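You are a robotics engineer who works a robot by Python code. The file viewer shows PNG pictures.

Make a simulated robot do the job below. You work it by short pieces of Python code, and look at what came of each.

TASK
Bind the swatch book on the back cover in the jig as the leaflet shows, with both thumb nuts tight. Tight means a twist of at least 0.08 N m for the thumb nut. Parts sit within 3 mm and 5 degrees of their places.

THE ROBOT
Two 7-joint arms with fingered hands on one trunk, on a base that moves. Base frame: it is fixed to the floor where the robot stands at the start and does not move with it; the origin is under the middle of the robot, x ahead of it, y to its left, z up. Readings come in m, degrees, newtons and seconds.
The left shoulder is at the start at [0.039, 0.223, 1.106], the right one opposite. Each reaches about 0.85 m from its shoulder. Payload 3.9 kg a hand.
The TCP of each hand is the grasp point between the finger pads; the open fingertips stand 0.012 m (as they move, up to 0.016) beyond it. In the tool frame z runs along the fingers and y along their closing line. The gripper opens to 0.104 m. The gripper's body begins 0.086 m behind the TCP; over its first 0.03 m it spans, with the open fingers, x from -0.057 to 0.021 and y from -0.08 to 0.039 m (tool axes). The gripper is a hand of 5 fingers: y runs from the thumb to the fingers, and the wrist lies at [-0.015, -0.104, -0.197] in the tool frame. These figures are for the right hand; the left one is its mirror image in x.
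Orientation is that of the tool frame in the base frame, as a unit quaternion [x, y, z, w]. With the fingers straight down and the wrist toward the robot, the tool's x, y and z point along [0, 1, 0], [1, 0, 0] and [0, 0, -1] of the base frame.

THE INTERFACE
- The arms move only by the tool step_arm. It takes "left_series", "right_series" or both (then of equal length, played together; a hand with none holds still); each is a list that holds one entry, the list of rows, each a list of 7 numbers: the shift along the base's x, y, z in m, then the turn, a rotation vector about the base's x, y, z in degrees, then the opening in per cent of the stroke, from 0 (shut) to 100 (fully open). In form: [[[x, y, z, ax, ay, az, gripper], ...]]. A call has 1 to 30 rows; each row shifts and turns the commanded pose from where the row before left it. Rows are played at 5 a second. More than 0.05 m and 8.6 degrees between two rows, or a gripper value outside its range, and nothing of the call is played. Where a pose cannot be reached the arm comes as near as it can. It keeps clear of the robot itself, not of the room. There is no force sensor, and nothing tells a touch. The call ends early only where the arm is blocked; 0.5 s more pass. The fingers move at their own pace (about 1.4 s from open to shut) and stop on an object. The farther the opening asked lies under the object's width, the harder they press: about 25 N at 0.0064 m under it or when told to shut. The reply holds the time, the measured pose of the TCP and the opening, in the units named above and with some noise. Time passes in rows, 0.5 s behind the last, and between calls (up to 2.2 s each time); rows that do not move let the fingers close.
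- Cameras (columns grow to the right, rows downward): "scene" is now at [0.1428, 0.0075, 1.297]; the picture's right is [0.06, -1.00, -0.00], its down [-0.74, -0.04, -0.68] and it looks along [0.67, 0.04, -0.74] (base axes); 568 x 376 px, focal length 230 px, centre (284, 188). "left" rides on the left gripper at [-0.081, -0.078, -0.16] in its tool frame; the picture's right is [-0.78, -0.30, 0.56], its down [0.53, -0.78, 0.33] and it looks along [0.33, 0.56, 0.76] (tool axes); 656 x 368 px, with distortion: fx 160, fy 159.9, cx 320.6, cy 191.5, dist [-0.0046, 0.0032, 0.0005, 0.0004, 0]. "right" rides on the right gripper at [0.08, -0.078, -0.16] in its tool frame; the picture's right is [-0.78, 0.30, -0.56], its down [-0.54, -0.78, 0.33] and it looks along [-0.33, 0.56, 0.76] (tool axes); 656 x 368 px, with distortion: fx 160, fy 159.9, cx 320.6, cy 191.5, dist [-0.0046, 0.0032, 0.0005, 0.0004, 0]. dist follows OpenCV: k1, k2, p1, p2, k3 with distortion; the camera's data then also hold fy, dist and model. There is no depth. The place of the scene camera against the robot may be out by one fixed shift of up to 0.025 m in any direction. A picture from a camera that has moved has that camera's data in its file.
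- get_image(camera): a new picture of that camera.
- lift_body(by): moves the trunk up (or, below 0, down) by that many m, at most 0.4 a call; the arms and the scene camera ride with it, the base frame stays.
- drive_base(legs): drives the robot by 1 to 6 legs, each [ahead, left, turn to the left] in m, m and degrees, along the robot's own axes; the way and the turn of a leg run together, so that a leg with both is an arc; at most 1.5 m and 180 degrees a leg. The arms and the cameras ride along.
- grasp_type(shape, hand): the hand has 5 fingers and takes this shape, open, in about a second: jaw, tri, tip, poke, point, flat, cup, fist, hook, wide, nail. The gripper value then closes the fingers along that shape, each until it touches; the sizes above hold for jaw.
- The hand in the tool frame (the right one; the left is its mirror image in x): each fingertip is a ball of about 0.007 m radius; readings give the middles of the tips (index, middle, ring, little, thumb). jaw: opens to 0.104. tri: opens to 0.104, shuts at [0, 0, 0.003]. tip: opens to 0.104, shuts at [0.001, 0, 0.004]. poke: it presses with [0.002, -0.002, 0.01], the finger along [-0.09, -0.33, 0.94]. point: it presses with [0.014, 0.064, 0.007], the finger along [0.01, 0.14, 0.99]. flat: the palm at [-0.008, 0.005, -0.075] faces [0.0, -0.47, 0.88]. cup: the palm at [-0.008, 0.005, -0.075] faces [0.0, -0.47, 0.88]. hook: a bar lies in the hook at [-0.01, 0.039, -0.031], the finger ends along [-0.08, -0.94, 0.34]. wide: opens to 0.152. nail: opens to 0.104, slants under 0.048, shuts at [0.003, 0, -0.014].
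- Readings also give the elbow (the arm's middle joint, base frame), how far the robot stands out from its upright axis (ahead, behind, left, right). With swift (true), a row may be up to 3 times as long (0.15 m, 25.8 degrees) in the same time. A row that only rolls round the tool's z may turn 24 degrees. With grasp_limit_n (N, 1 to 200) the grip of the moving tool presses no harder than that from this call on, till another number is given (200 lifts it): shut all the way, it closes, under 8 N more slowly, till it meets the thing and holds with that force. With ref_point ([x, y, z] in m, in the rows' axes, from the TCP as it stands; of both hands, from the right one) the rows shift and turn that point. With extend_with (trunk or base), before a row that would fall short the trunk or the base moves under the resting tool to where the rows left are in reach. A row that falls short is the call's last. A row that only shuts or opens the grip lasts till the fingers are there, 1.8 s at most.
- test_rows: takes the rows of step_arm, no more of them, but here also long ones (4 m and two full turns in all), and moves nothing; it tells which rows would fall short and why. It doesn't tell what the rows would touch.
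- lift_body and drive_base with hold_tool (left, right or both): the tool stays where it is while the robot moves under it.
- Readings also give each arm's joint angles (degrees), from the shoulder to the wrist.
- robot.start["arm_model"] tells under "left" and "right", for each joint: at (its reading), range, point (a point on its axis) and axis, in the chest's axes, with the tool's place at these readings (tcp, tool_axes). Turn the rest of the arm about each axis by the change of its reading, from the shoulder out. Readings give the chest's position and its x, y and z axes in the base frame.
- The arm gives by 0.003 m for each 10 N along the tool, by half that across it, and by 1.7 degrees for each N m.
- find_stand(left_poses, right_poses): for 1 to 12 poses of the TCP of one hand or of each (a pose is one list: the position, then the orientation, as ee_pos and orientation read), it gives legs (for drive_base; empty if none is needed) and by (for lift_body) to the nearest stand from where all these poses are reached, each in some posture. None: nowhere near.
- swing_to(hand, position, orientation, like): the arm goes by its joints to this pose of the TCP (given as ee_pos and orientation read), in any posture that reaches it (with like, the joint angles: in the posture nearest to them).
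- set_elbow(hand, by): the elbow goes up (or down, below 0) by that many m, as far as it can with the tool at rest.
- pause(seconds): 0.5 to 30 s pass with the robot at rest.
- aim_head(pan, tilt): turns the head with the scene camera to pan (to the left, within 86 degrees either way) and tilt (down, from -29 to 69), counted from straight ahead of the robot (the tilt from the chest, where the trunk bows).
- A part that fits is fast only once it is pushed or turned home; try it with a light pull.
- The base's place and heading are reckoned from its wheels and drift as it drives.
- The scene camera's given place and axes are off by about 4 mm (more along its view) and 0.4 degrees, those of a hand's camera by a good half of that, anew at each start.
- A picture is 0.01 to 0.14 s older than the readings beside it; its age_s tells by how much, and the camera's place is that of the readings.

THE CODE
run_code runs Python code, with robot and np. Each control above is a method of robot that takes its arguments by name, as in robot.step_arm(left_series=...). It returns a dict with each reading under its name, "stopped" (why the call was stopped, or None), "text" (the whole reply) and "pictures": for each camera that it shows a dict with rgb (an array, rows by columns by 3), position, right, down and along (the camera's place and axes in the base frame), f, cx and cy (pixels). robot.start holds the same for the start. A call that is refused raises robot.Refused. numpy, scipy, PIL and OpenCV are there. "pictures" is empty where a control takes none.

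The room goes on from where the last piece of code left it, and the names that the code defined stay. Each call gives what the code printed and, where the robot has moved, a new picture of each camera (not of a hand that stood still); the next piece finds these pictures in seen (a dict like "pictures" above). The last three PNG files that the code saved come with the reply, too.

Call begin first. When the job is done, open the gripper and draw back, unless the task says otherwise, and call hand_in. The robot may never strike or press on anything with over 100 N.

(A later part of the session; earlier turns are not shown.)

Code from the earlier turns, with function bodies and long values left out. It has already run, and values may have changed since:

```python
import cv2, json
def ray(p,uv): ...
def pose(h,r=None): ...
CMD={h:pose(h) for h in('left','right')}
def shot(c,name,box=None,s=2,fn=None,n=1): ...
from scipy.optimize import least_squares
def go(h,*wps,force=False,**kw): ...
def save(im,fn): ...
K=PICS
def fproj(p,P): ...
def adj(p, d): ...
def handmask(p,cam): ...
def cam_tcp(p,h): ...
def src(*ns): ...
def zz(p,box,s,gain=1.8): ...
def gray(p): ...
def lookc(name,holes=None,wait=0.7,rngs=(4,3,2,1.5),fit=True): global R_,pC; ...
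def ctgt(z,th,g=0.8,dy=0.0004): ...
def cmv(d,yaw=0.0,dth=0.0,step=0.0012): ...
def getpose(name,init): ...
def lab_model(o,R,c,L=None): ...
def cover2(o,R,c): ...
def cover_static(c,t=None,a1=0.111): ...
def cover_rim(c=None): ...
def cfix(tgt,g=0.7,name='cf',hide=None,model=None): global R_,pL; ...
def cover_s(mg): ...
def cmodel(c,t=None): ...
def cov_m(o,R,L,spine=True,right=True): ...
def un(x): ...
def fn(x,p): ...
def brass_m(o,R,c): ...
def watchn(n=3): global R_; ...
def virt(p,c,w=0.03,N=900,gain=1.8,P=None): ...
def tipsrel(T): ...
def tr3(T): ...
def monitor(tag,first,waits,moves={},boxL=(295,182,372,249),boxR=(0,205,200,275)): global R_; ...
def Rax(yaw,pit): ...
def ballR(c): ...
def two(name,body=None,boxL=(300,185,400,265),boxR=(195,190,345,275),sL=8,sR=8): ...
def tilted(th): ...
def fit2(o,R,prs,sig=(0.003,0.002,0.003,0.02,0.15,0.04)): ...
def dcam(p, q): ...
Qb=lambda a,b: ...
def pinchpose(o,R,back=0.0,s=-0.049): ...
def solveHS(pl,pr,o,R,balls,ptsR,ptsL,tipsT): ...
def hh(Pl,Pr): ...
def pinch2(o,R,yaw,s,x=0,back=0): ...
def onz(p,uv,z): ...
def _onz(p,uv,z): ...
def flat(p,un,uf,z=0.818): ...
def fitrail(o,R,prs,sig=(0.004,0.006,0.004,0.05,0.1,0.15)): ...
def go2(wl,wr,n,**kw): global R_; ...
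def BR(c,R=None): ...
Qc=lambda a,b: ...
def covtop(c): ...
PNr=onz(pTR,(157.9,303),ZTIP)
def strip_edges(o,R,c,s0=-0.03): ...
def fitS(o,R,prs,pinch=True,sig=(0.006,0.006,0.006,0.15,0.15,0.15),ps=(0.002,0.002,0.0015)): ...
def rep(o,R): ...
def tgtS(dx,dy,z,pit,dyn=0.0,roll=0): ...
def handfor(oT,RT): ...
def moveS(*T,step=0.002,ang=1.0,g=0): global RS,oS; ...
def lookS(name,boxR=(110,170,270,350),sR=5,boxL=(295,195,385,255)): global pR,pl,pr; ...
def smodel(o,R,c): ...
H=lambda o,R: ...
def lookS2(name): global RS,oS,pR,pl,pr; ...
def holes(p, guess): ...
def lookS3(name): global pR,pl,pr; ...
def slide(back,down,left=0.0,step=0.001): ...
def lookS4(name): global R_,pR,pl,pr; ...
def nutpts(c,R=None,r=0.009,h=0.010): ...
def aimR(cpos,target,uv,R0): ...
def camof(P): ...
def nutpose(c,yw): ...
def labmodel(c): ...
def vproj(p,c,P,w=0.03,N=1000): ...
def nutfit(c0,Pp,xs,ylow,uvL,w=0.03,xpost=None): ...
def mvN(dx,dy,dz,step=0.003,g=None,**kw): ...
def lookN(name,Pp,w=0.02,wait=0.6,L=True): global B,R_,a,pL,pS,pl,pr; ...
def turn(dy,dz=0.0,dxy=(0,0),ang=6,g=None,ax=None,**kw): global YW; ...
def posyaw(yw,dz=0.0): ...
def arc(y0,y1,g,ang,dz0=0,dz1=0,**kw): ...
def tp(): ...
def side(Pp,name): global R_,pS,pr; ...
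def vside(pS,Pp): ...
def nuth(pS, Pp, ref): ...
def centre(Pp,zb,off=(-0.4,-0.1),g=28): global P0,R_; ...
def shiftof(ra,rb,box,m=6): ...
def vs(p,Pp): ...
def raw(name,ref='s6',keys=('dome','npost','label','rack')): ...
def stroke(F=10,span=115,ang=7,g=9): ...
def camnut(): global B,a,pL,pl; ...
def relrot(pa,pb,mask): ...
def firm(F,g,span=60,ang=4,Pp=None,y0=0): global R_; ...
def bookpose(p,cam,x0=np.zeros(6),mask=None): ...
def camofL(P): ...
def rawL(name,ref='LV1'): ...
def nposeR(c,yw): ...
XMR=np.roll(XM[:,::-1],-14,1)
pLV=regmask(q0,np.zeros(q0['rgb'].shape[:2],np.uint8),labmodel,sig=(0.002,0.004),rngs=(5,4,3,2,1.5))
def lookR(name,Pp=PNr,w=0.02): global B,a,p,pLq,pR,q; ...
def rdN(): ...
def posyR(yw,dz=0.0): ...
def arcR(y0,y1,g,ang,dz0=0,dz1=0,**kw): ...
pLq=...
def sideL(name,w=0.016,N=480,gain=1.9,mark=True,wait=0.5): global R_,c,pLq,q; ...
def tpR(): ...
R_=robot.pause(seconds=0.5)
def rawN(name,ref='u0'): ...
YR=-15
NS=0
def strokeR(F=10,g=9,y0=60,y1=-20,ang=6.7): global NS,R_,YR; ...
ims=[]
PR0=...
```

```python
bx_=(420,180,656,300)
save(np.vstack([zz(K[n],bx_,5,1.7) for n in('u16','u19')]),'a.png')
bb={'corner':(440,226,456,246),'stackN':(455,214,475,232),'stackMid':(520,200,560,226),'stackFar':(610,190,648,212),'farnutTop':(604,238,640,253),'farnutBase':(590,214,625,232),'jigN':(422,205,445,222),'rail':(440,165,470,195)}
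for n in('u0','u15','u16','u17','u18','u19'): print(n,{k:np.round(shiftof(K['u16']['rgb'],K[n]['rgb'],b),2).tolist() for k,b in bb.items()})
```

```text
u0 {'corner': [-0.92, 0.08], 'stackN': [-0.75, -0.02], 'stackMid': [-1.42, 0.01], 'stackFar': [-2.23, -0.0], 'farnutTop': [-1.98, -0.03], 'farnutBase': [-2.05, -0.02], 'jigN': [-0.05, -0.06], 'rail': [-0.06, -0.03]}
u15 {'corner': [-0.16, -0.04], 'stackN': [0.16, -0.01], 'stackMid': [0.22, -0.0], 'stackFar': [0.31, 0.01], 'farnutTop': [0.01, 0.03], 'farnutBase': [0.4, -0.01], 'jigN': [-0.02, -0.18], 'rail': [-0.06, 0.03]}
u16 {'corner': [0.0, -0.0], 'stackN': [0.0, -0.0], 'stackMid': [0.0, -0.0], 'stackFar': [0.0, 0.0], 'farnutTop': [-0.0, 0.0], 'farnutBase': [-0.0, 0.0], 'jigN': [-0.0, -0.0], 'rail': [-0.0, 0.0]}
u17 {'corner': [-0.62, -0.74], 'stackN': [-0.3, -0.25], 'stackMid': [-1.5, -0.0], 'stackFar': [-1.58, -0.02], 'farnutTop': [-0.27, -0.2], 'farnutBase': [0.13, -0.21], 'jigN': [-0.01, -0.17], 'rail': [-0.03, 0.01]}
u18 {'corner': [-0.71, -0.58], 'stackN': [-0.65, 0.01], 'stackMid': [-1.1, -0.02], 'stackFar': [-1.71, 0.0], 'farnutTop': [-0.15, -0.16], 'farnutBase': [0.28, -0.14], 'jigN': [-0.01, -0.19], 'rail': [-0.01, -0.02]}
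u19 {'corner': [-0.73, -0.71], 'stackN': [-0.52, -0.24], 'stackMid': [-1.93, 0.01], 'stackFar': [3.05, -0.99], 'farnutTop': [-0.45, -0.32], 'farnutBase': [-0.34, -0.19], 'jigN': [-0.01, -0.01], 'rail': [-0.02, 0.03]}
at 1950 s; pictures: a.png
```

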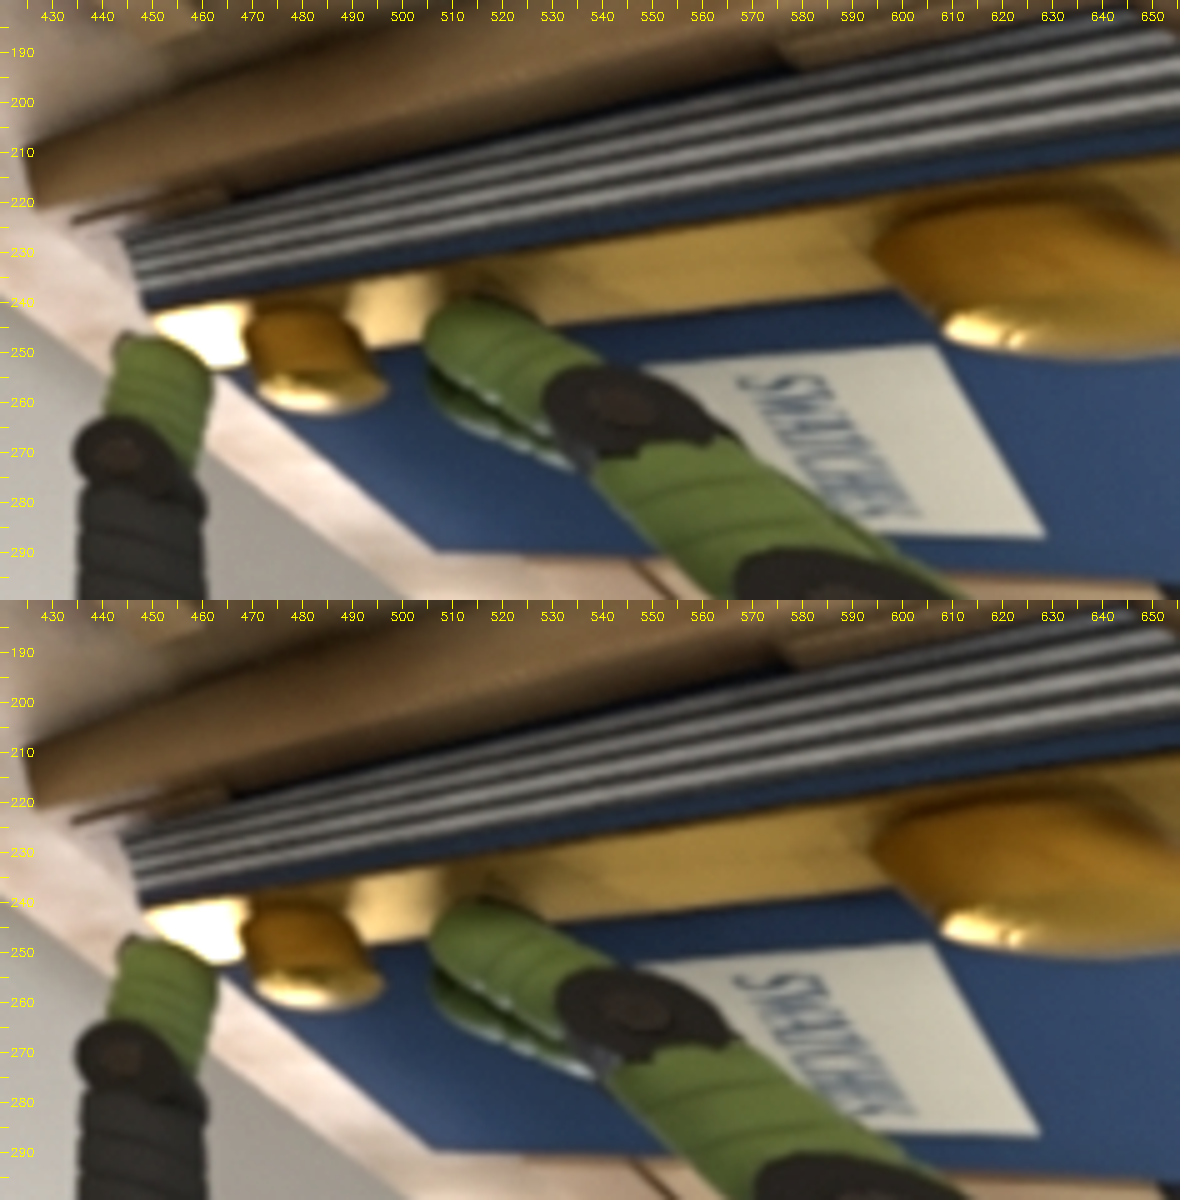

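```python
bN={'dome':(477,256,498,266),'corner':(440,226,456,246),'stackN':(440,218,452,236),'rail':(440,165,470,195),'farnut':(604,238,640,253)}
def rawN(name,ref='u19'):
    d={k:np.array(shiftof(K[ref]['rgb'],K[name]['rgb'],b)) for k,b in bN.items()}
    print('   ',name,{k:v.round(2).tolist() for k,v in d.items()})
PR0=PR0+[0,0,0.0013]; go('right',(*posyR(YR,0.8),None,0.002),quiet=True); go('right',(*posyR(YR),None,0.002),quiet=True)
ims=[sideL('u19b',mark=False,gain=1.6)]; rawN('u19b')
for i in range(2): ims.append(strokeR())
save(np.hstack(ims),'a.png')
save(virt(pLq,PNr,0.03,1000,1.6),'b.png')
```

```text
u19b nut-post [ 1.  -0.1] bottom over brass 2.3 err [-0.2 -1.8 -1.2] tips [[9.2, 22.0, 4.3], [-8.6, 21.1, 4.0], [0.3, -23.2, 3.1]]
    u19b {'dome': [0.3, -0.02], 'corner': [-0.12, -0.07], 'stackN': [-0.05, -0.09], 'rail': [-0.04, -0.01], 'farnut': [-0.05, -0.01]}
[[8.8, 11.0, 2.5], [-9.0, 12.3, 2.3], [0.0, -14.1, 2.9]] 
 [[8.1, 9.9, 2.7], [-9.0, 12.3, 2.3], [4.4, -13.1, 1.9]] [-0.8  0.3 -0.3]
u20 nut-post [ 1.5 -0.9] bottom over brass 3.0 err [ 0.3 -2.5 -0.5] tips [[8.7, 21.0, 4.6], [-10.0, 21.8, 2.9], [-0.5, -21.4, 3.0]]
    u20 {'dome': [1.0, 0.46], 'corner': [0.29, 0.4], 'stackN': [0.37, 0.08], 'rail': [-0.01, -0.03], 'farnut': [0.67, 0.54]}
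[[8.0, 11.4, 3.2], [-9.1, 11.7, 2.3], [0.8, -15.0, 2.3]] 
 [[8.1, 9.0, 2.7], [-10.8, 12.1, 3.0], [2.0, -14.6, 1.7]] [-0.6  0.2 -0.3]
u21 nut-post [1.  0.5] bottom over brass 3.6 err [-0.2 -1.2  0.1] tips [[8.1, 21.4, 3.7], [-9.2, 21.9, 3.7], [-0.1, -22.2, 2.8]]
    u21 {'dome': [0.95, 0.48], 'corner': [0.28, 0.38], 'stackN': [0.37, 0.09], 'rail': [-0.01, -0.0], 'farnut': [0.66, 0.53]}
at 1970 s; pictures: scene, a.png, b.png
```

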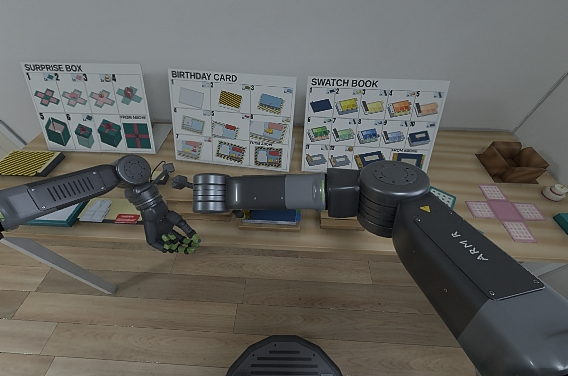

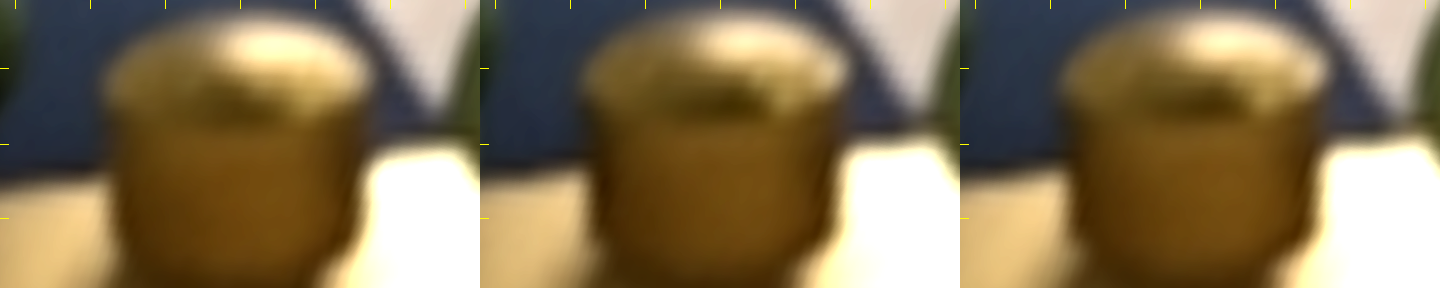

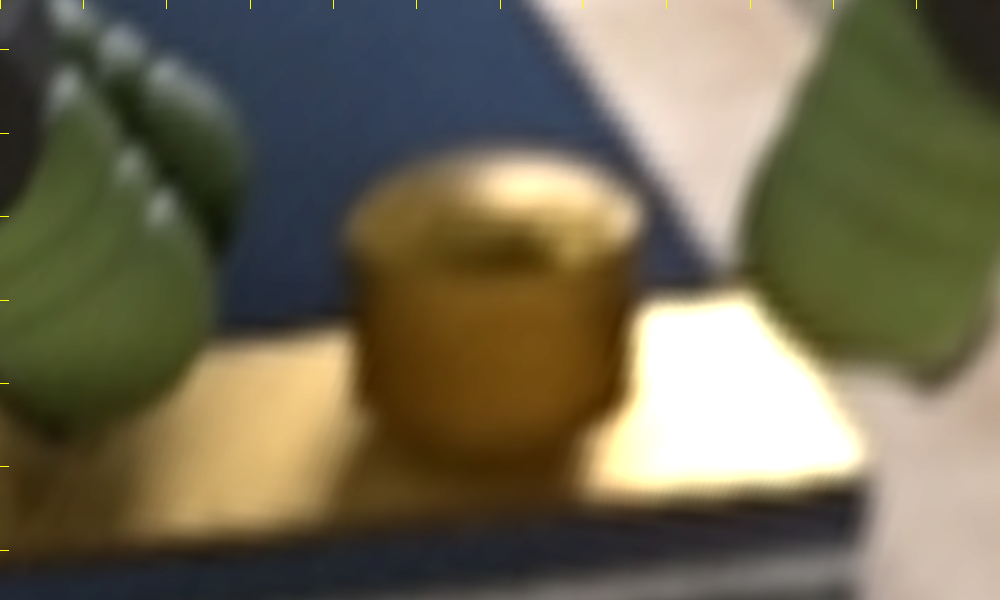

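```python
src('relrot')
PR0=PR0+[-0.0008,0,-0.0002]
def firmR(F,g,y0=40,span=55,ang=4):
    global R_,YR,NS
    arcR(YR,y0,28,8.4)
    go('right',(None,None,g),grasp_limit_n=F,quiet=True); print('closed',tpR())
    arcR(y0,y0-span/2,g,ang); print('mid',tpR()); arcR(y0-span/2,y0-span,g,ang); R_=robot.pause(seconds=0.5); print('end',tpR())
    pa=shot('right','fa',n=4); Ra=pose('right')[1]; qa=shot('left','faL',n=2)
    go('right',(None,None,28),quiet=True); R_=robot.pause(seconds=0.5); pb=shot('right','fb',n=4)
    m=cv2.dilate((XMR|handmask(pa,'right')).astype(np.uint8),np.ones((41,41),np.uint8))
    print('release',relrot(pa,pb,m),(pose('right')[1]*Ra.inv()).as_rotvec(degrees=True).round(2))
    YR=y0-span; NS+=1
    if YR!=-20: arcR(YR,-20,28,8); YR=-20
    im=sideL('u%d'%NS,w=0.03,N=700,mark=False,gain=1.6); rawN('u%d'%NS); pq=dict(pLV); pq['rgb']=qa['rgb']
    return np.hstack([virt(pq,PNr,0.03,700,1.6),im])
im=firmR(15,5); save(im,'a.png')
save(np.vstack([zz(K[n],bx_,5,1.7) for n in('u21','u22')]),'b.png')
```

```text
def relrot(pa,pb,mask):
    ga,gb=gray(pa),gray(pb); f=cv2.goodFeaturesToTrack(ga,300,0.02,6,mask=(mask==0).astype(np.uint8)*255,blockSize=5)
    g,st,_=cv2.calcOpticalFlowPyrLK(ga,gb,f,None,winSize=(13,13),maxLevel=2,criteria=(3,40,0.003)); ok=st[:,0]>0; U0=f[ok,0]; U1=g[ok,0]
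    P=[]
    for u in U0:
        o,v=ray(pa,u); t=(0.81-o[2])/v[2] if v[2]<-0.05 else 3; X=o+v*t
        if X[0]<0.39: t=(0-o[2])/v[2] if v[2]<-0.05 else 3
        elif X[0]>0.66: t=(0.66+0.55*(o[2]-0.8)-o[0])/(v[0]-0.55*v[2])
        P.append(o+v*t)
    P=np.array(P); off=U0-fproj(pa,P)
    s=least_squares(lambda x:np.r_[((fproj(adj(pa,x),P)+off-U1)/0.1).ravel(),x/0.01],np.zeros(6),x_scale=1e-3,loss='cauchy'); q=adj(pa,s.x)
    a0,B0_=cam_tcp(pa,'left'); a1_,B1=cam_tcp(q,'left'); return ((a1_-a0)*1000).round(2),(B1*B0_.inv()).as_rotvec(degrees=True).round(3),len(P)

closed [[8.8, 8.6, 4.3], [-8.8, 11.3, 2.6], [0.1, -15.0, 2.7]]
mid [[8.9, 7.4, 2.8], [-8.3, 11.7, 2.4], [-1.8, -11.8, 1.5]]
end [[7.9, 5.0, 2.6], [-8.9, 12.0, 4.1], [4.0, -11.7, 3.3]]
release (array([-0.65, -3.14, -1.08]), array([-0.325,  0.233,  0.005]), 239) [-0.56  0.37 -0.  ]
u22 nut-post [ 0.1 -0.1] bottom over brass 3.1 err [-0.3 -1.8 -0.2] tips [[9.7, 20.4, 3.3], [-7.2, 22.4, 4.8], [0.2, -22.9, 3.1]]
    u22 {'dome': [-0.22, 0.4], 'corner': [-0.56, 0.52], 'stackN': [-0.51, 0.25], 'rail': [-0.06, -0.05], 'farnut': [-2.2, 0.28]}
at 1981 s; pictures: scene, a.png, b.png
```

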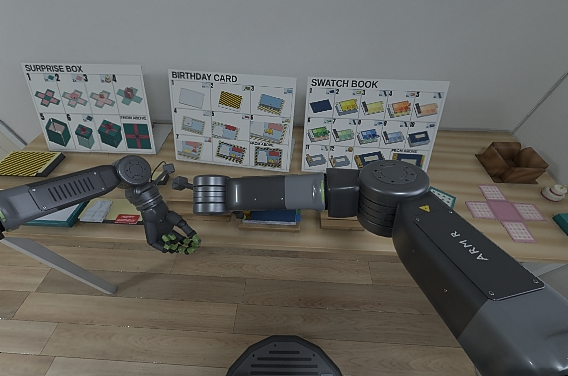

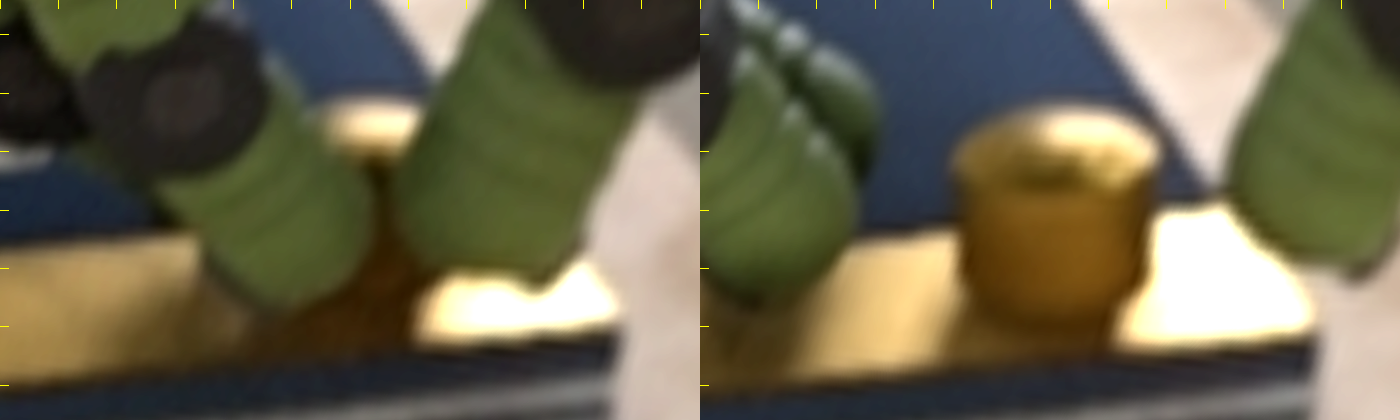

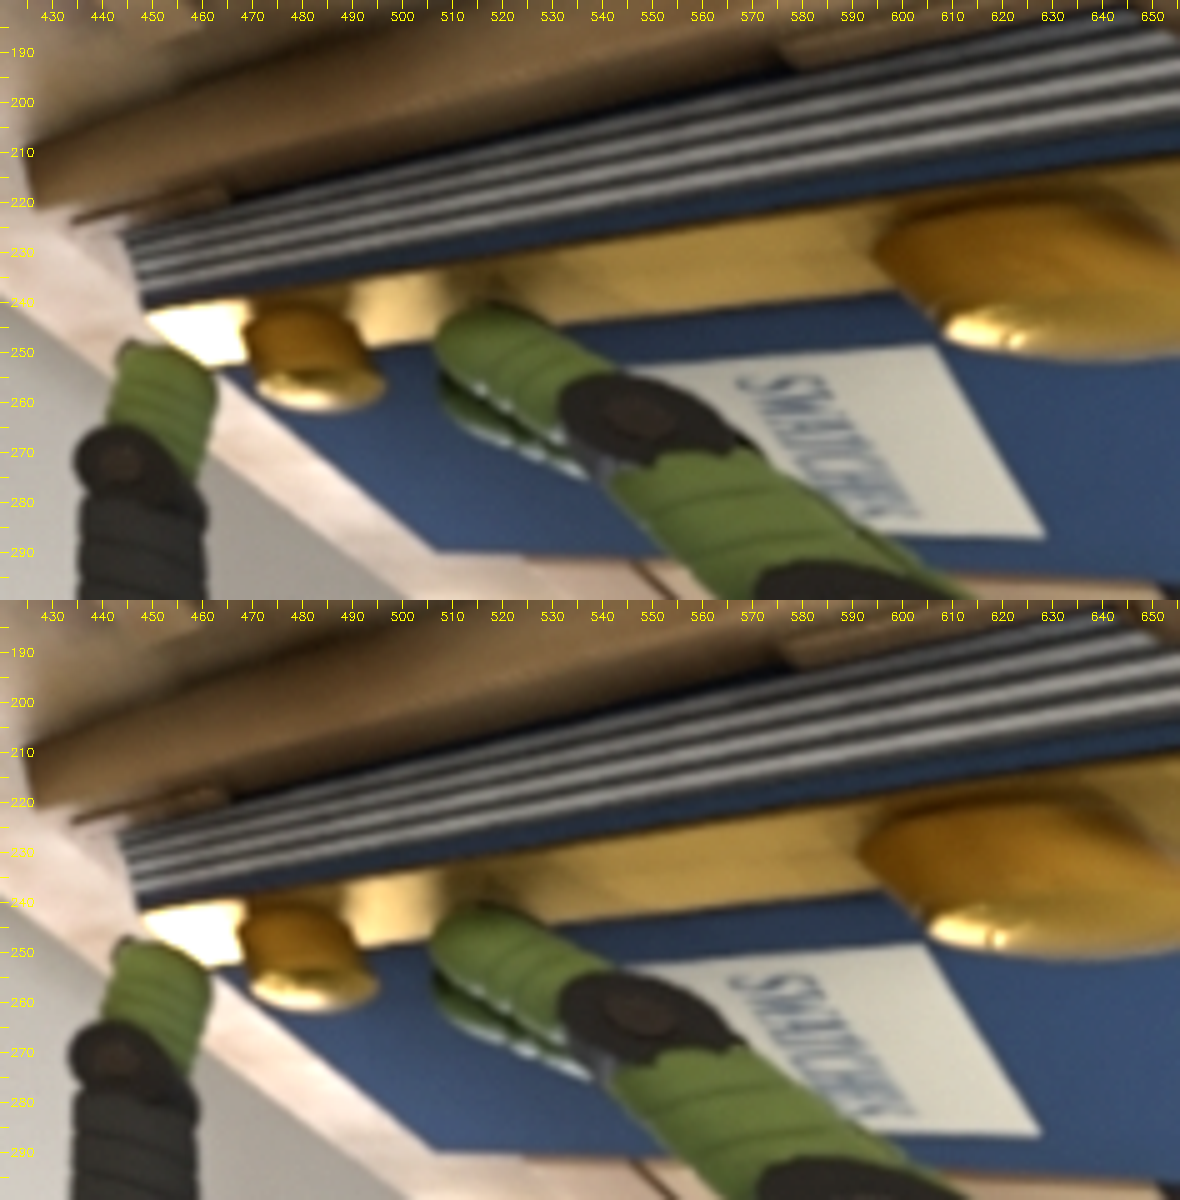

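```python
def relrot2(pa,pb,mask,h):
    ga,gb=gray(pa),gray(pb); f=cv2.goodFeaturesToTrack(ga,300,0.02,6,mask=(mask==0).astype(np.uint8)*255,blockSize=5)
    g,st,_=cv2.calcOpticalFlowPyrLK(ga,gb,f,None,winSize=(13,13),maxLevel=2,criteria=(3,40,0.003)); ok=st[:,0]>0; U0=f[ok,0]; U1=g[ok,0]
    P=[]
    for u in U0:
        o,v=ray(pa,u); t=(0.81-o[2])/v[2] if v[2]<-0.05 else 3; X=o+v*t
        if X[0]<0.39: t=(0-o[2])/v[2] if v[2]<-0.05 else 3
        elif X[0]>0.66: t=(0.66+0.55*(o[2]-0.8)-o[0])/(v[0]-0.55*v[2])
        P.append(o+v*t)
    P=np.array(P); off=U0-fproj(pa,P)
    s=least_squares(lambda x:np.r_[((fproj(adj(pa,x),P)+off-U1)/0.1).ravel(),x/0.01],np.zeros(6),x_scale=1e-3,loss='cauchy'); q=adj(pa,s.x)
    a0,B0_=cam_tcp(pa,h); a1_,B1=cam_tcp(q,h)
    return 'tool mm',(B0_.inv().apply(a1_-a0)*1000).round(2),'tool deg',(B0_.inv()*B1).as_rotvec(degrees=True).round(3),len(P)
mk=lambda pa:cv2.dilate((XMR|handmask(pa,'right')).astype(np.uint8),np.ones((41,41),np.uint8))
print(relrot2(K['fa'],K['fb'],mk(K['fa']),'right'))
NTR=np.array([0.0008,-0.0007,0.006])
def firmR(F,g,y0=40,span=45,ang=4):
    global R_,YR,NS
    arcR(YR,y0,28,8.4)
    go('right',(None,None,g),grasp_limit_n=F,quiet=True); print('closed',tpR())
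    arcR(y0,y0-span/2,g,ang); print('mid',tpR()); arcR(y0-span/2,y0-span,g,ang); R_=robot.pause(seconds=0.5); print('end',tpR())
    pa=shot('right','fa',n=4); Ra=pose('right')[1]; qa=shot('left','faL',n=2)
    go('right',(None,None,28),quiet=True); R_=robot.pause(seconds=0.5); pb=shot('right','fb',n=4)
    print('release',relrot2(pa,pb,mk(pa),'right'),(pose('right')[1]*Ra.inv()).as_rotvec(degrees=True).round(2))
    YR=y0-span; NS+=1
    if YR!=-20: arcR(YR,-20,28,8); YR=-20
    im=sideL('u%d'%NS,w=0.03,N=700,mark=False,gain=1.6); rawN('u%d'%NS); pq=dict(pLV); pq['rgb']=qa['rgb']
    save(np.hstack([zz(x,(295,197,345,247),12,1.8) for x in (pa,pb)]),'b.png')
    return np.hstack([virt(pq,PNr,0.03,700,1.6),im])
im=firmR(15,5); save(im,'a.png')
```

```text
('tool mm', array([-3.19,  0.19,  1.14]), 'tool deg', array([ 0.139, -0.375, -0.009]), 239)
closed [[7.8, 12.8, 3.3], [-9.3, 9.0, 2.3], [0.2, -12.6, 2.5]]
mid [[7.8, 12.8, 3.3], [-9.0, 9.5, 1.3], [-2.4, -13.2, 1.6]]
end [[8.5, 13.9, 3.1], [-9.0, 5.8, 0.9], [-1.9, -11.1, 1.1]]
release ('tool mm', array([ 2.49,  1.18, -0.72]), 'tool deg', array([-0.087,  0.11 ,  0.128]), 236) [ 0.16 -0.04 -0.16]
u23 nut-post [ 0.2 -0.1] bottom over brass 4.6 err [-0.2 -1.8  1.3] tips [[8.9, 22.0, 3.6], [-9.0, 22.2, 3.6], [0.2, -23.6, 2.5]]
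    u23 {'dome': [0.12, -0.2], 'corner': [0.05, -0.11], 'stackN': [0.04, -0.17], 'rail': [0.0, -0.09], 'farnut': [0.08, -0.25]}
at 1991 s; pictures: scene, b.png, a.png
```

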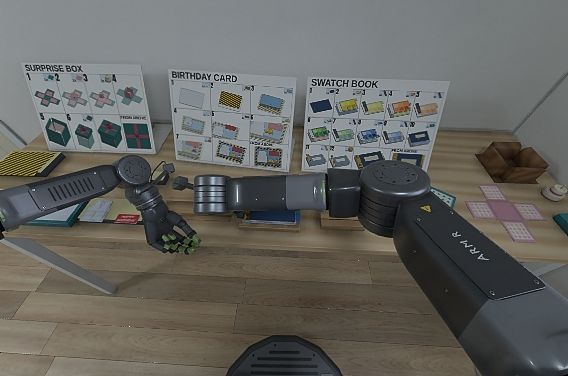

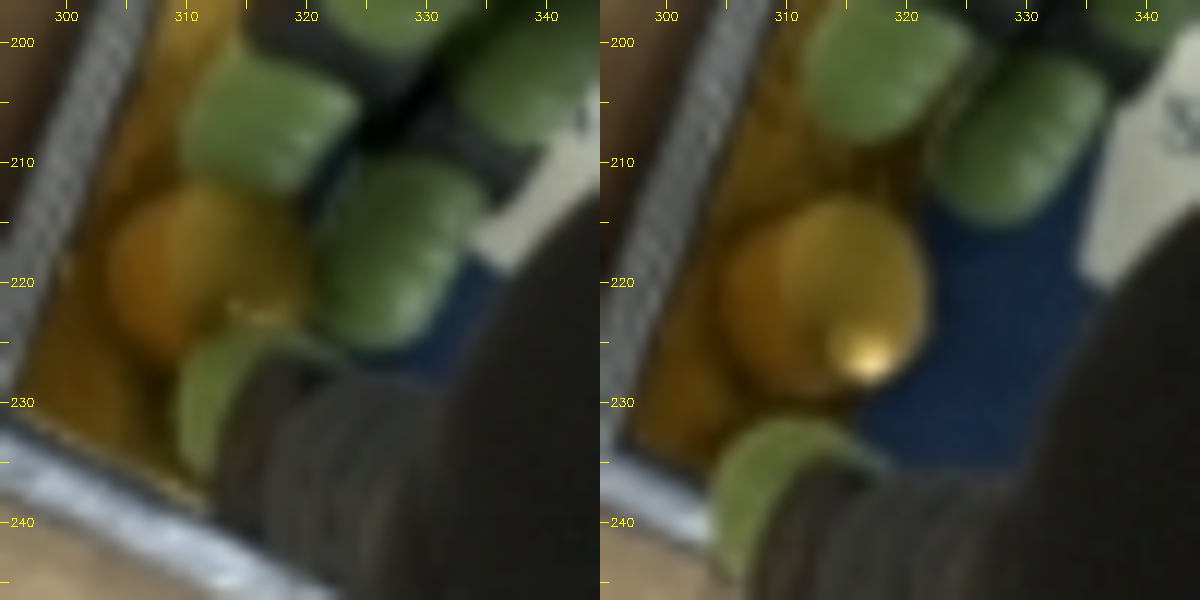

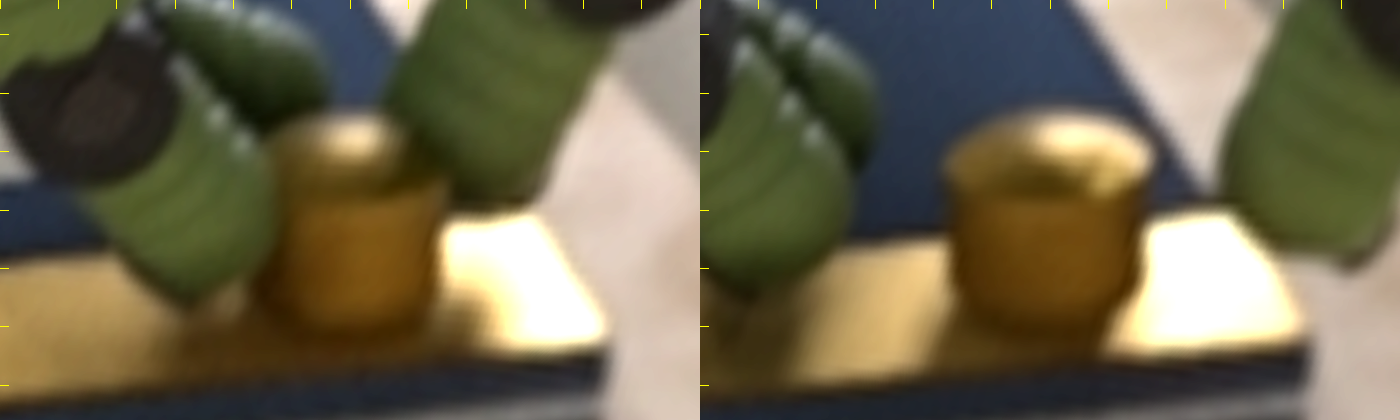

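```python
NTR=np.array([0.0000,-0.0007,0.006])
im=firmR(25,1,y0=35,span=20,ang=4); save(im,'a.png')
```

```text
closed [[8.2, 12.9, 2.9], [-9.1, 9.9, 3.5], [0.7, -13.4, 2.5]]
mid [[10.6, 11.4, 2.4], [-8.7, 8.8, 4.1], [-0.7, -13.4, 2.2]]
end [[9.7, 10.4, 2.6], [-6.8, 9.1, 4.1], [-0.8, -12.4, 1.7]]
release ('tool mm', array([ 1.58, -0.07, -0.05]), 'tool deg', array([ 0.118,  0.193, -0.072]), 243) [ 0.09  0.07 -0.  ]
u24 nut-post [0.7 0.5] bottom over brass 2.6 err [ 0.3 -1.2 -0.7] tips [[7.4, 20.6, 3.8], [-8.1, 21.5, 3.9], [0.3, -22.7, 3.2]]
    u24 {'dome': [-0.0, -0.04], 'corner': [0.38, -0.01], 'stackN': [-0.03, -0.06], 'rail': [-0.09, -0.01], 'farnut': [0.02, -0.14]}
at 2001 s; pictures: scene, b.png, a.png
```

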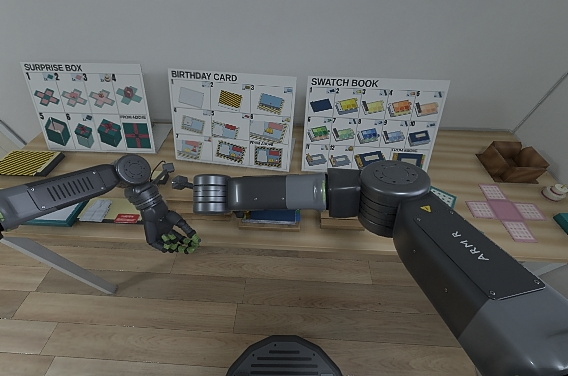

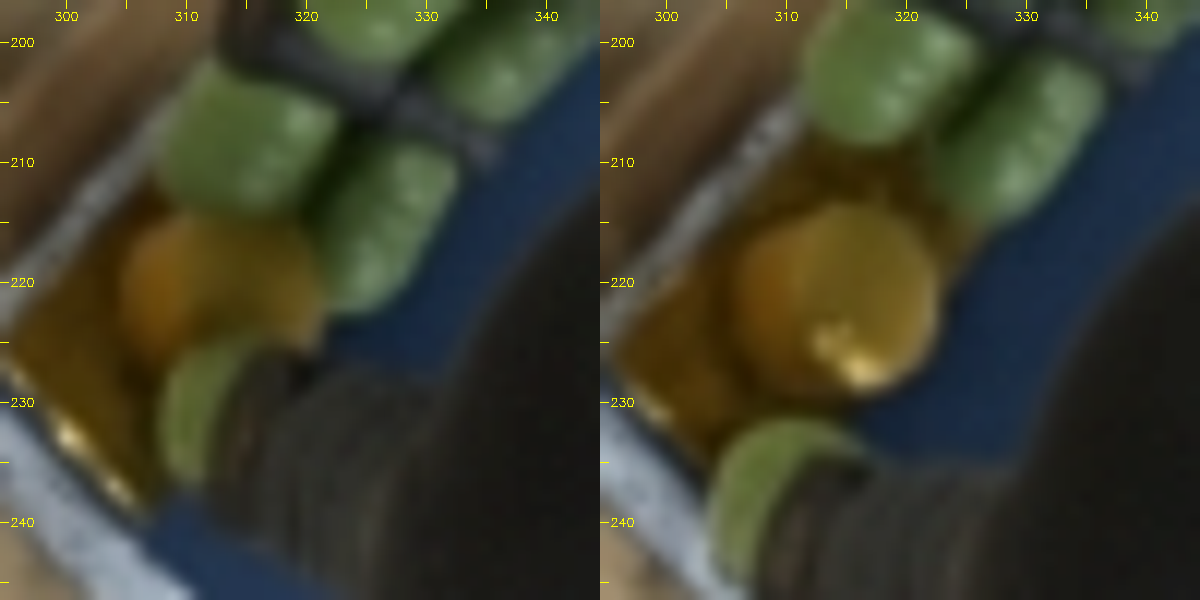

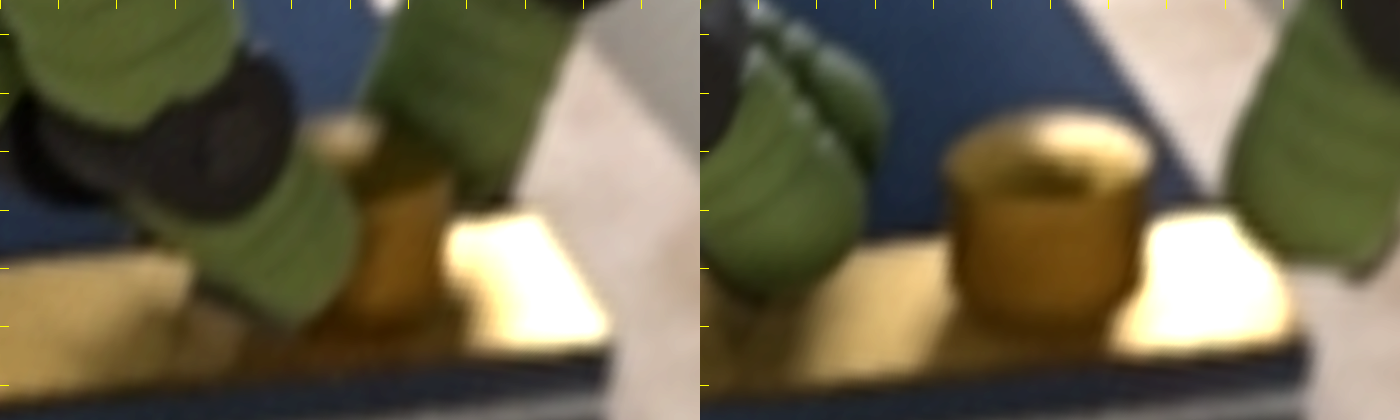

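```python
NTR=np.array([-0.0002,-0.0007,0.006]); PR0=PR0+[-0.0003,0,0]
def firmR2(F,g,y0=40,span=42,ang=8.4):
    global R_,YR,NS
    arcR(YR,y0+6,28,8.4); arcR(y0+6,y0,28,8.4)
    go('right',(None,None,g),grasp_limit_n=F,quiet=True); print('closed',tpR()); p0=shot('right','f0',n=1)
    arcR(y0,y0-span,g,ang); print('end',tpR(),((pose('right')[0]-CMD['right'][0])*1000).round(1),(pose('right')[1]*CMD['right'][1].inv()).as_rotvec(degrees=True).round(2))
    pa=shot('right','fa',n=2); Ra=pose('right')[1]; qa=shot('left','faL',n=1)
    go('right',(None,None,28),quiet=True); R_=robot.pause(seconds=0.5); pb=shot('right','fb',n=4)
    print('release',relrot2(pa,pb,mk(pa),'right'),(pose('right')[1]*Ra.inv()).as_rotvec(degrees=True).round(2))
    YR=y0-span; NS+=1
    if YR!=-20: arcR(YR,-20,28,8); YR=-20
    im=sideL('u%d'%NS,w=0.03,N=700,mark=False,gain=1.6); rawN('u%d'%NS); pq=dict(pLV); pq['rgb']=qa['rgb']
    save(np.hstack([zz(x,(295,197,345,247),9,1.8) for x in (p0,pa,pb)]),'b.png')
    return np.hstack([virt(pq,PNr,0.03,700,1.6),im])
im=firmR2(25,1); save(im,'a.png')
```

```text
closed [[8.3, 12.4, 3.9], [-9.1, 9.5, 4.3], [0.0, -14.9, 3.4]]
end [[9.7, 12.6, 3.9], [-9.9, -0.3, -2.0], [-3.4, -10.8, 1.4]] [-0.5 -4.2  1.1] [-0.76 -0.08 -0.88]
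release ('tool mm', array([2.4 , 0.69, 0.19]), 'tool deg', array([ 0.037,  0.05 , -0.289]), 243) [0.04 0.16 0.41]
u25 nut-post [-1.1 -1. ] bottom over brass 2.7 err [-1.2 -2.7 -0.6] tips [[8.3, 21.7, 4.4], [-8.6, 21.7, 3.8], [0.1, -23.1, 3.8]]
    u25 {'dome': [0.04, -0.07], 'corner': [-0.01, -0.07], 'stackN': [-0.03, -0.08], 'rail': [-0.29, -0.14], 'farnut': [0.05, -0.11]}
at 2010 s; pictures: scene, right, b.png, a.png
```

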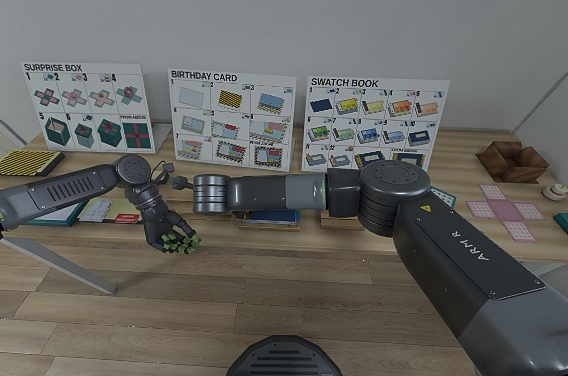

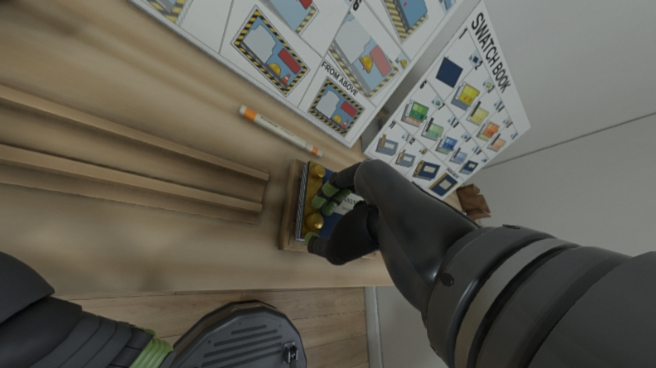

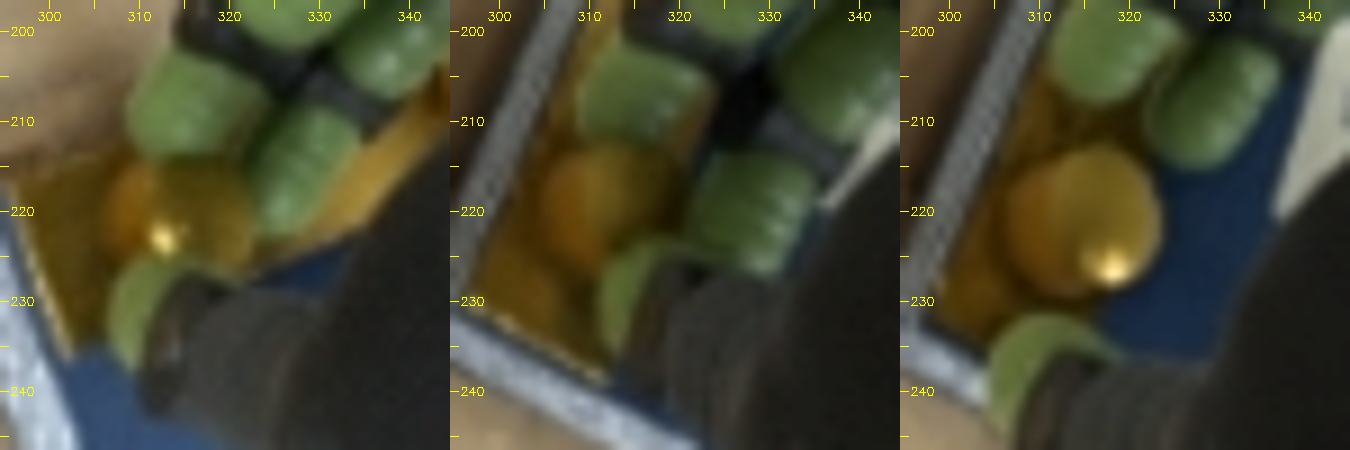

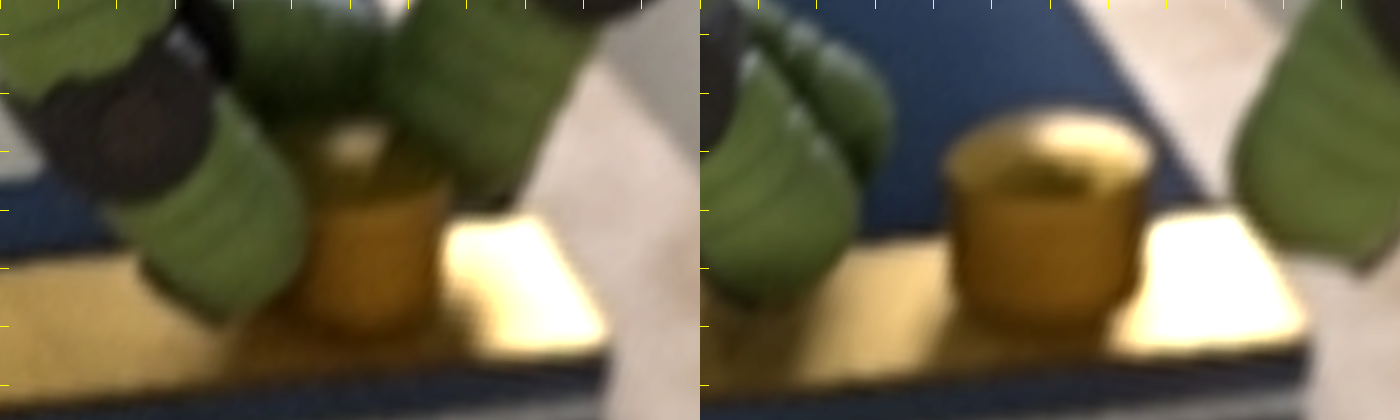

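```python
NTR=np.array([-0.0006,-0.0007,0.006])
def run(tag,F,g,y0=35,steps=(5,5,5,5),hold=1):
    global R_,YR
    arcR(YR,y0+10,28,8.4); arcR(y0+10,y0,28,5)
    if g<28: go('right',(None,None,g),grasp_limit_n=F,quiet=True)
    else: R_=robot.pause(seconds=1.0)
    out=[(shot('right',tag+'0',n=2),tpR(),R_['clock'])]; y=y0
    for i,s in enumerate(steps):
        arcR(y,y-s,g,max(s,1) if s<=8.4 else 8.4); y-=s; out.append((shot('right',tag+str(i+1),n=2),tpR(),R_['clock']))
    for j in range(hold):
        R_=robot.pause(seconds=1.0); out.append((shot('right',tag+'h%d'%j,n=2),tpR(),R_['clock']))
    if g<28: go('right',(None,None,28),quiet=True)
    else: R_=robot.pause(seconds=1.0)
    out.append((shot('right',tag+'o',n=2),tpR(),R_['clock'])); YR=y
    return out
def cmp(A,B_):
    for a_,b_ in zip(A,B_):
        r=relrot2(a_[0],b_[0],mk(a_[0]),'right'); print(round(b_[2],1),r[1],r[3],b_[1])
F1=run('fr',15,28); F2=run('fs',15,28); print('free vs free'); cmp(F1,F2)
L1=run('ld',15,5); print('free vs loaded'); cmp(F2,L1)
save(np.hstack([zz(x[0],(298,199,338,243),5,1.8) for x in L1]),'a.png')
```

```text
free vs free
2021.6 [0.21 0.25 0.46] [-0.031 -0.059 -0.134] [[8.3, 21.7, 4.4], [-8.6, 21.7, 3.8], [0.1, -23.1, 3.8]]
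2022.1 [0.09 0.1  0.47] [-0.023 -0.086 -0.054] [[8.3, 21.7, 4.4], [-8.6, 21.7, 3.8], [0.1, -23.1, 3.8]]
2022.7 [-0.48  0.18  0.27] [0.245 0.11  0.142] [[8.3, 21.7, 4.4], [-8.6, 21.7, 3.8], [0.1, -23.1, 3.8]]
2023.3 [-0.15  0.43 -0.01] [-0.179 -0.158 -0.053] [[8.3, 21.7, 4.4], [-8.6, 21.7, 3.8], [0.1, -23.1, 3.8]]
2024.0 [0.5  0.38 0.45] [0.07  0.02  0.489] [[8.3, 21.7, 4.4], [-8.6, 21.7, 3.8], [0.1, -23.1, 3.8]]
2025.0 [-0.34  0.3  -0.24] [0.064 0.069 0.327] [[8.3, 21.7, 4.4], [-8.6, 21.7, 3.8], [0.1, -23.1, 3.8]]
2026.0 [ 0.13  0.14 -0.07] [0.037 0.027 0.411] [[8.3, 21.7, 4.4], [-8.6, 21.7, 3.8], [0.1, -23.1, 3.8]]
free vs loaded
2029.6 [ 0.22 -0.12  0.13] [0.017 0.084 0.131] [[7.3, 11.1, 4.0], [-10.5, 10.3, 3.2], [-0.3, -12.1, 2.1]]
2030.2 [-0.44 -0.78 -0.3 ] [0.028 0.129 0.126] [[7.3, 11.1, 4.0], [-10.5, 10.3, 3.2], [-0.5, -12.9, 2.2]]
2030.9 [ 0.73 -0.48 -0.21] [-0.237  0.012 -0.391] [[7.3, 11.1, 4.0], [-10.5, 10.3, 3.2], [-1.4, -13.1, 2.0]]
2031.6 [ 1.19 -0.64 -0.08] [0.104 0.157 0.039] [[7.9, 10.5, 4.2], [-10.5, 10.3, 3.2], [-1.4, -13.1, 2.0]]
2032.2 [-1.32 -0.57 -0.84] [-0.385  0.043 -0.389] [[7.9, 10.5, 4.2], [-10.5, 10.3, 3.2], [-3.2, -13.4, 1.5]]
2033.2 [-0.15 -0.73 -0.26] [-0.361  0.058 -0.282] [[8.8, 10.1, 4.2], [-10.5, 10.3, 3.2], [-2.6, -12.8, 2.3]]
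2034.8 [-0.58 -0.3  -0.48] [-0.3    0.104 -0.27 ] [[8.4, 20.7, 3.5], [-8.6, 20.9, 4.9], [0.2, -22.3, 2.4]]
at 2035 s; pictures: scene, right, a.png
```

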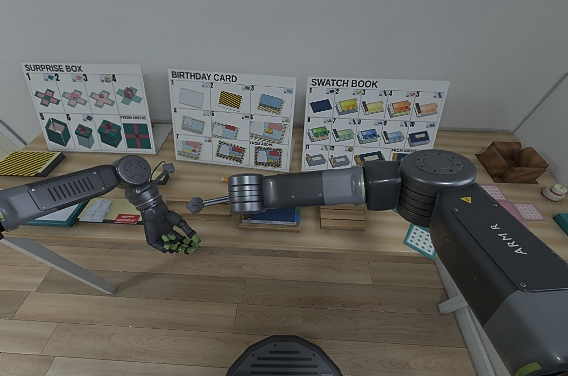

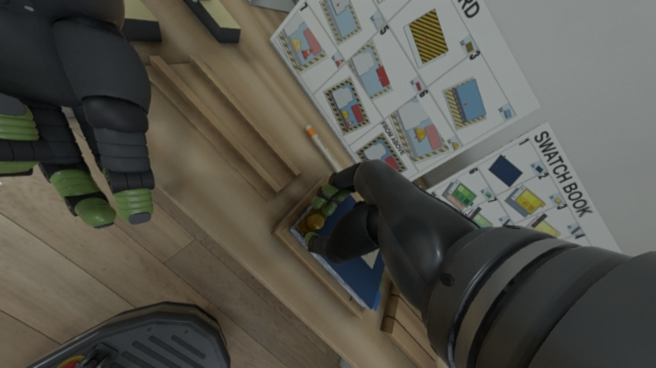

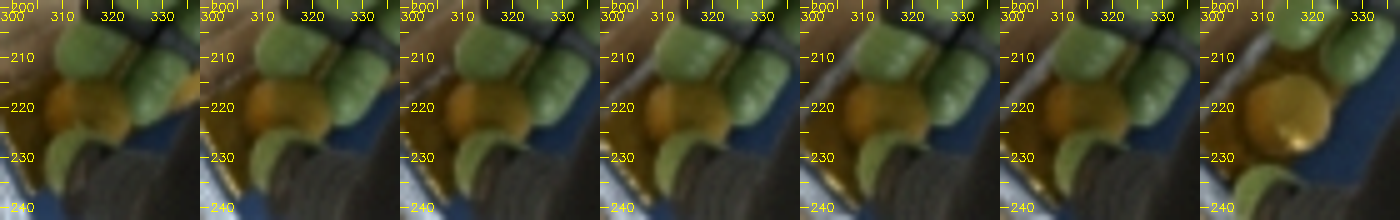

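```python
for A in (F1,F2,L1):
    print([ (relrot2(A[i][0],A[i+1][0],mk(A[i][0]),'right')[1::2]) for i in (4,5)])
save(np.vstack([np.hstack([zz(L1[i][0],(298,195,342,243),10,1.9) for i in ii]) for ii in((0,2,4),(5,6,6))]),'a.png')
bt={'thumb':(307,226,320,240),'index':(309,200,323,211),'middle':(324,205,336,219)}
for x in L1[:6]: print({k:np.round(shiftof(L1[0][0]['rgb'],x[0]['rgb'],b),2).tolist() for k,b in bt.items()})
print(robot.start.keys())
print(robot.start['text'][:3000] if 'text' in robot.start else '')
```

```text
[(array([-0.26, -0.06, -0.  ]), array([ 0.009, -0.096,  0.025])), (array([-0.03, -0.01,  0.04]), array([ 0.005, -0.013,  0.007]))]
[(array([-0.72, -0.19, -0.58]), array([-0.022, -0.1  , -0.053])), (array([ 0.03, -0.06,  0.06]), array([ 0.009,  0.014, -0.009]))]
[(array([-0.08, -0.35, -0.31]), array([ 0.068,  0.031, -0.089])), (array([0.24, 0.4 , 0.3 ]), array([-0.025, -0.016,  0.154]))]
{'thumb': [0.0, 0.0], 'index': [0.0, -0.0], 'middle': [-0.0, 0.0]}
{'thumb': [0.95, -0.09], 'index': [-0.13, -0.24], 'middle': [-0.24, -0.49]}
{'thumb': [1.75, 0.56], 'index': [-0.02, 0.26], 'middle': [-0.25, -0.19]}
{'thumb': [1.87, 0.57], 'index': [-0.09, 0.48], 'middle': [-0.25, -0.04]}
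{'thumb': [2.18, 0.5], 'index': [-0.02, 0.43], 'middle': [-0.19, 0.08]}
{'thumb': [1.76, 0.3], 'index': [-0.66, 0.18], 'middle': [-0.23, 0.08]}
dict_keys(['stopped', 'text', 'clock', 'left_ee_pos', 'left_orientation', 'left_opening', 'left_shape', 'left_fingertips', 'left_joint angles', 'left_elbow', 'right_ee_pos', 'right_orientation', 'right_opening', 'right_shape', 'right_fingertips', 'right_joint angles', 'right_elbow', 'trunk travel left (down, up)', 'robot x, y, heading', 'stands out', 'chest position', 'chest axes', 'head pan, tilt', 'pictures', 'arm_model'])
clock: 0.0
left_ee_pos: [0.4647, 0.3824, 1.1348]
left_orientation: [0.707, 0.707, -0.001, 0.001]
left_opening: 0.1037
left_shape: jaw
left_fingertips: [[-0.0059, 0.0586, 0.0023], [0.011, 0.0594, 0.0047], [0.0273, 0.0593, -0.0006], [0.0432, 0.0564, -0.019], [0.0004, -0.0587, 0.002]]
left_joint angles: [-5.6, 117.3, 33.1, 101.9, 104.6, -68.9, 27.3]
left_elbow: [0.0892, 0.5091, 1.2635]
right_ee_pos: [0.4313, -0.0588, 1.091]
right_orientation: [0.708, 0.707, -0.001, 0.0]
right_opening: 0.1034
right_shape: jaw
right_fingertips: [[0.0059, 0.0581, 0.0032], [-0.011, 0.0597, 0.0042], [-0.0278, 0.0582, 0.0006], [-0.0425, 0.0569, -0.0189], [0.0002, -0.0592, 0.0017]]
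right_joint angles: [126.8, 31.0, -88.4, 115.2, -95.2, 90.8, -95.9]
right_elbow: [0.2885, -0.3788, 1.254]
trunk travel left (down, up): [-0.225, 0.166]
robot x, y, heading: [-0.0031, 0.0037, -0.2]
stands out: [0.54, 0.405, 0.587, 0.434]
chest position: [-0.0002, 0.0009, 1.1093]
chest axes: [[0.9949, -0.0001, -0.101], [0.0, 1.0, -0.0013], [0.101, 0.0013, 0.9949]]
head pan, tilt: [3.3, 41.7]
at 2035 s; pictures: a.png
```

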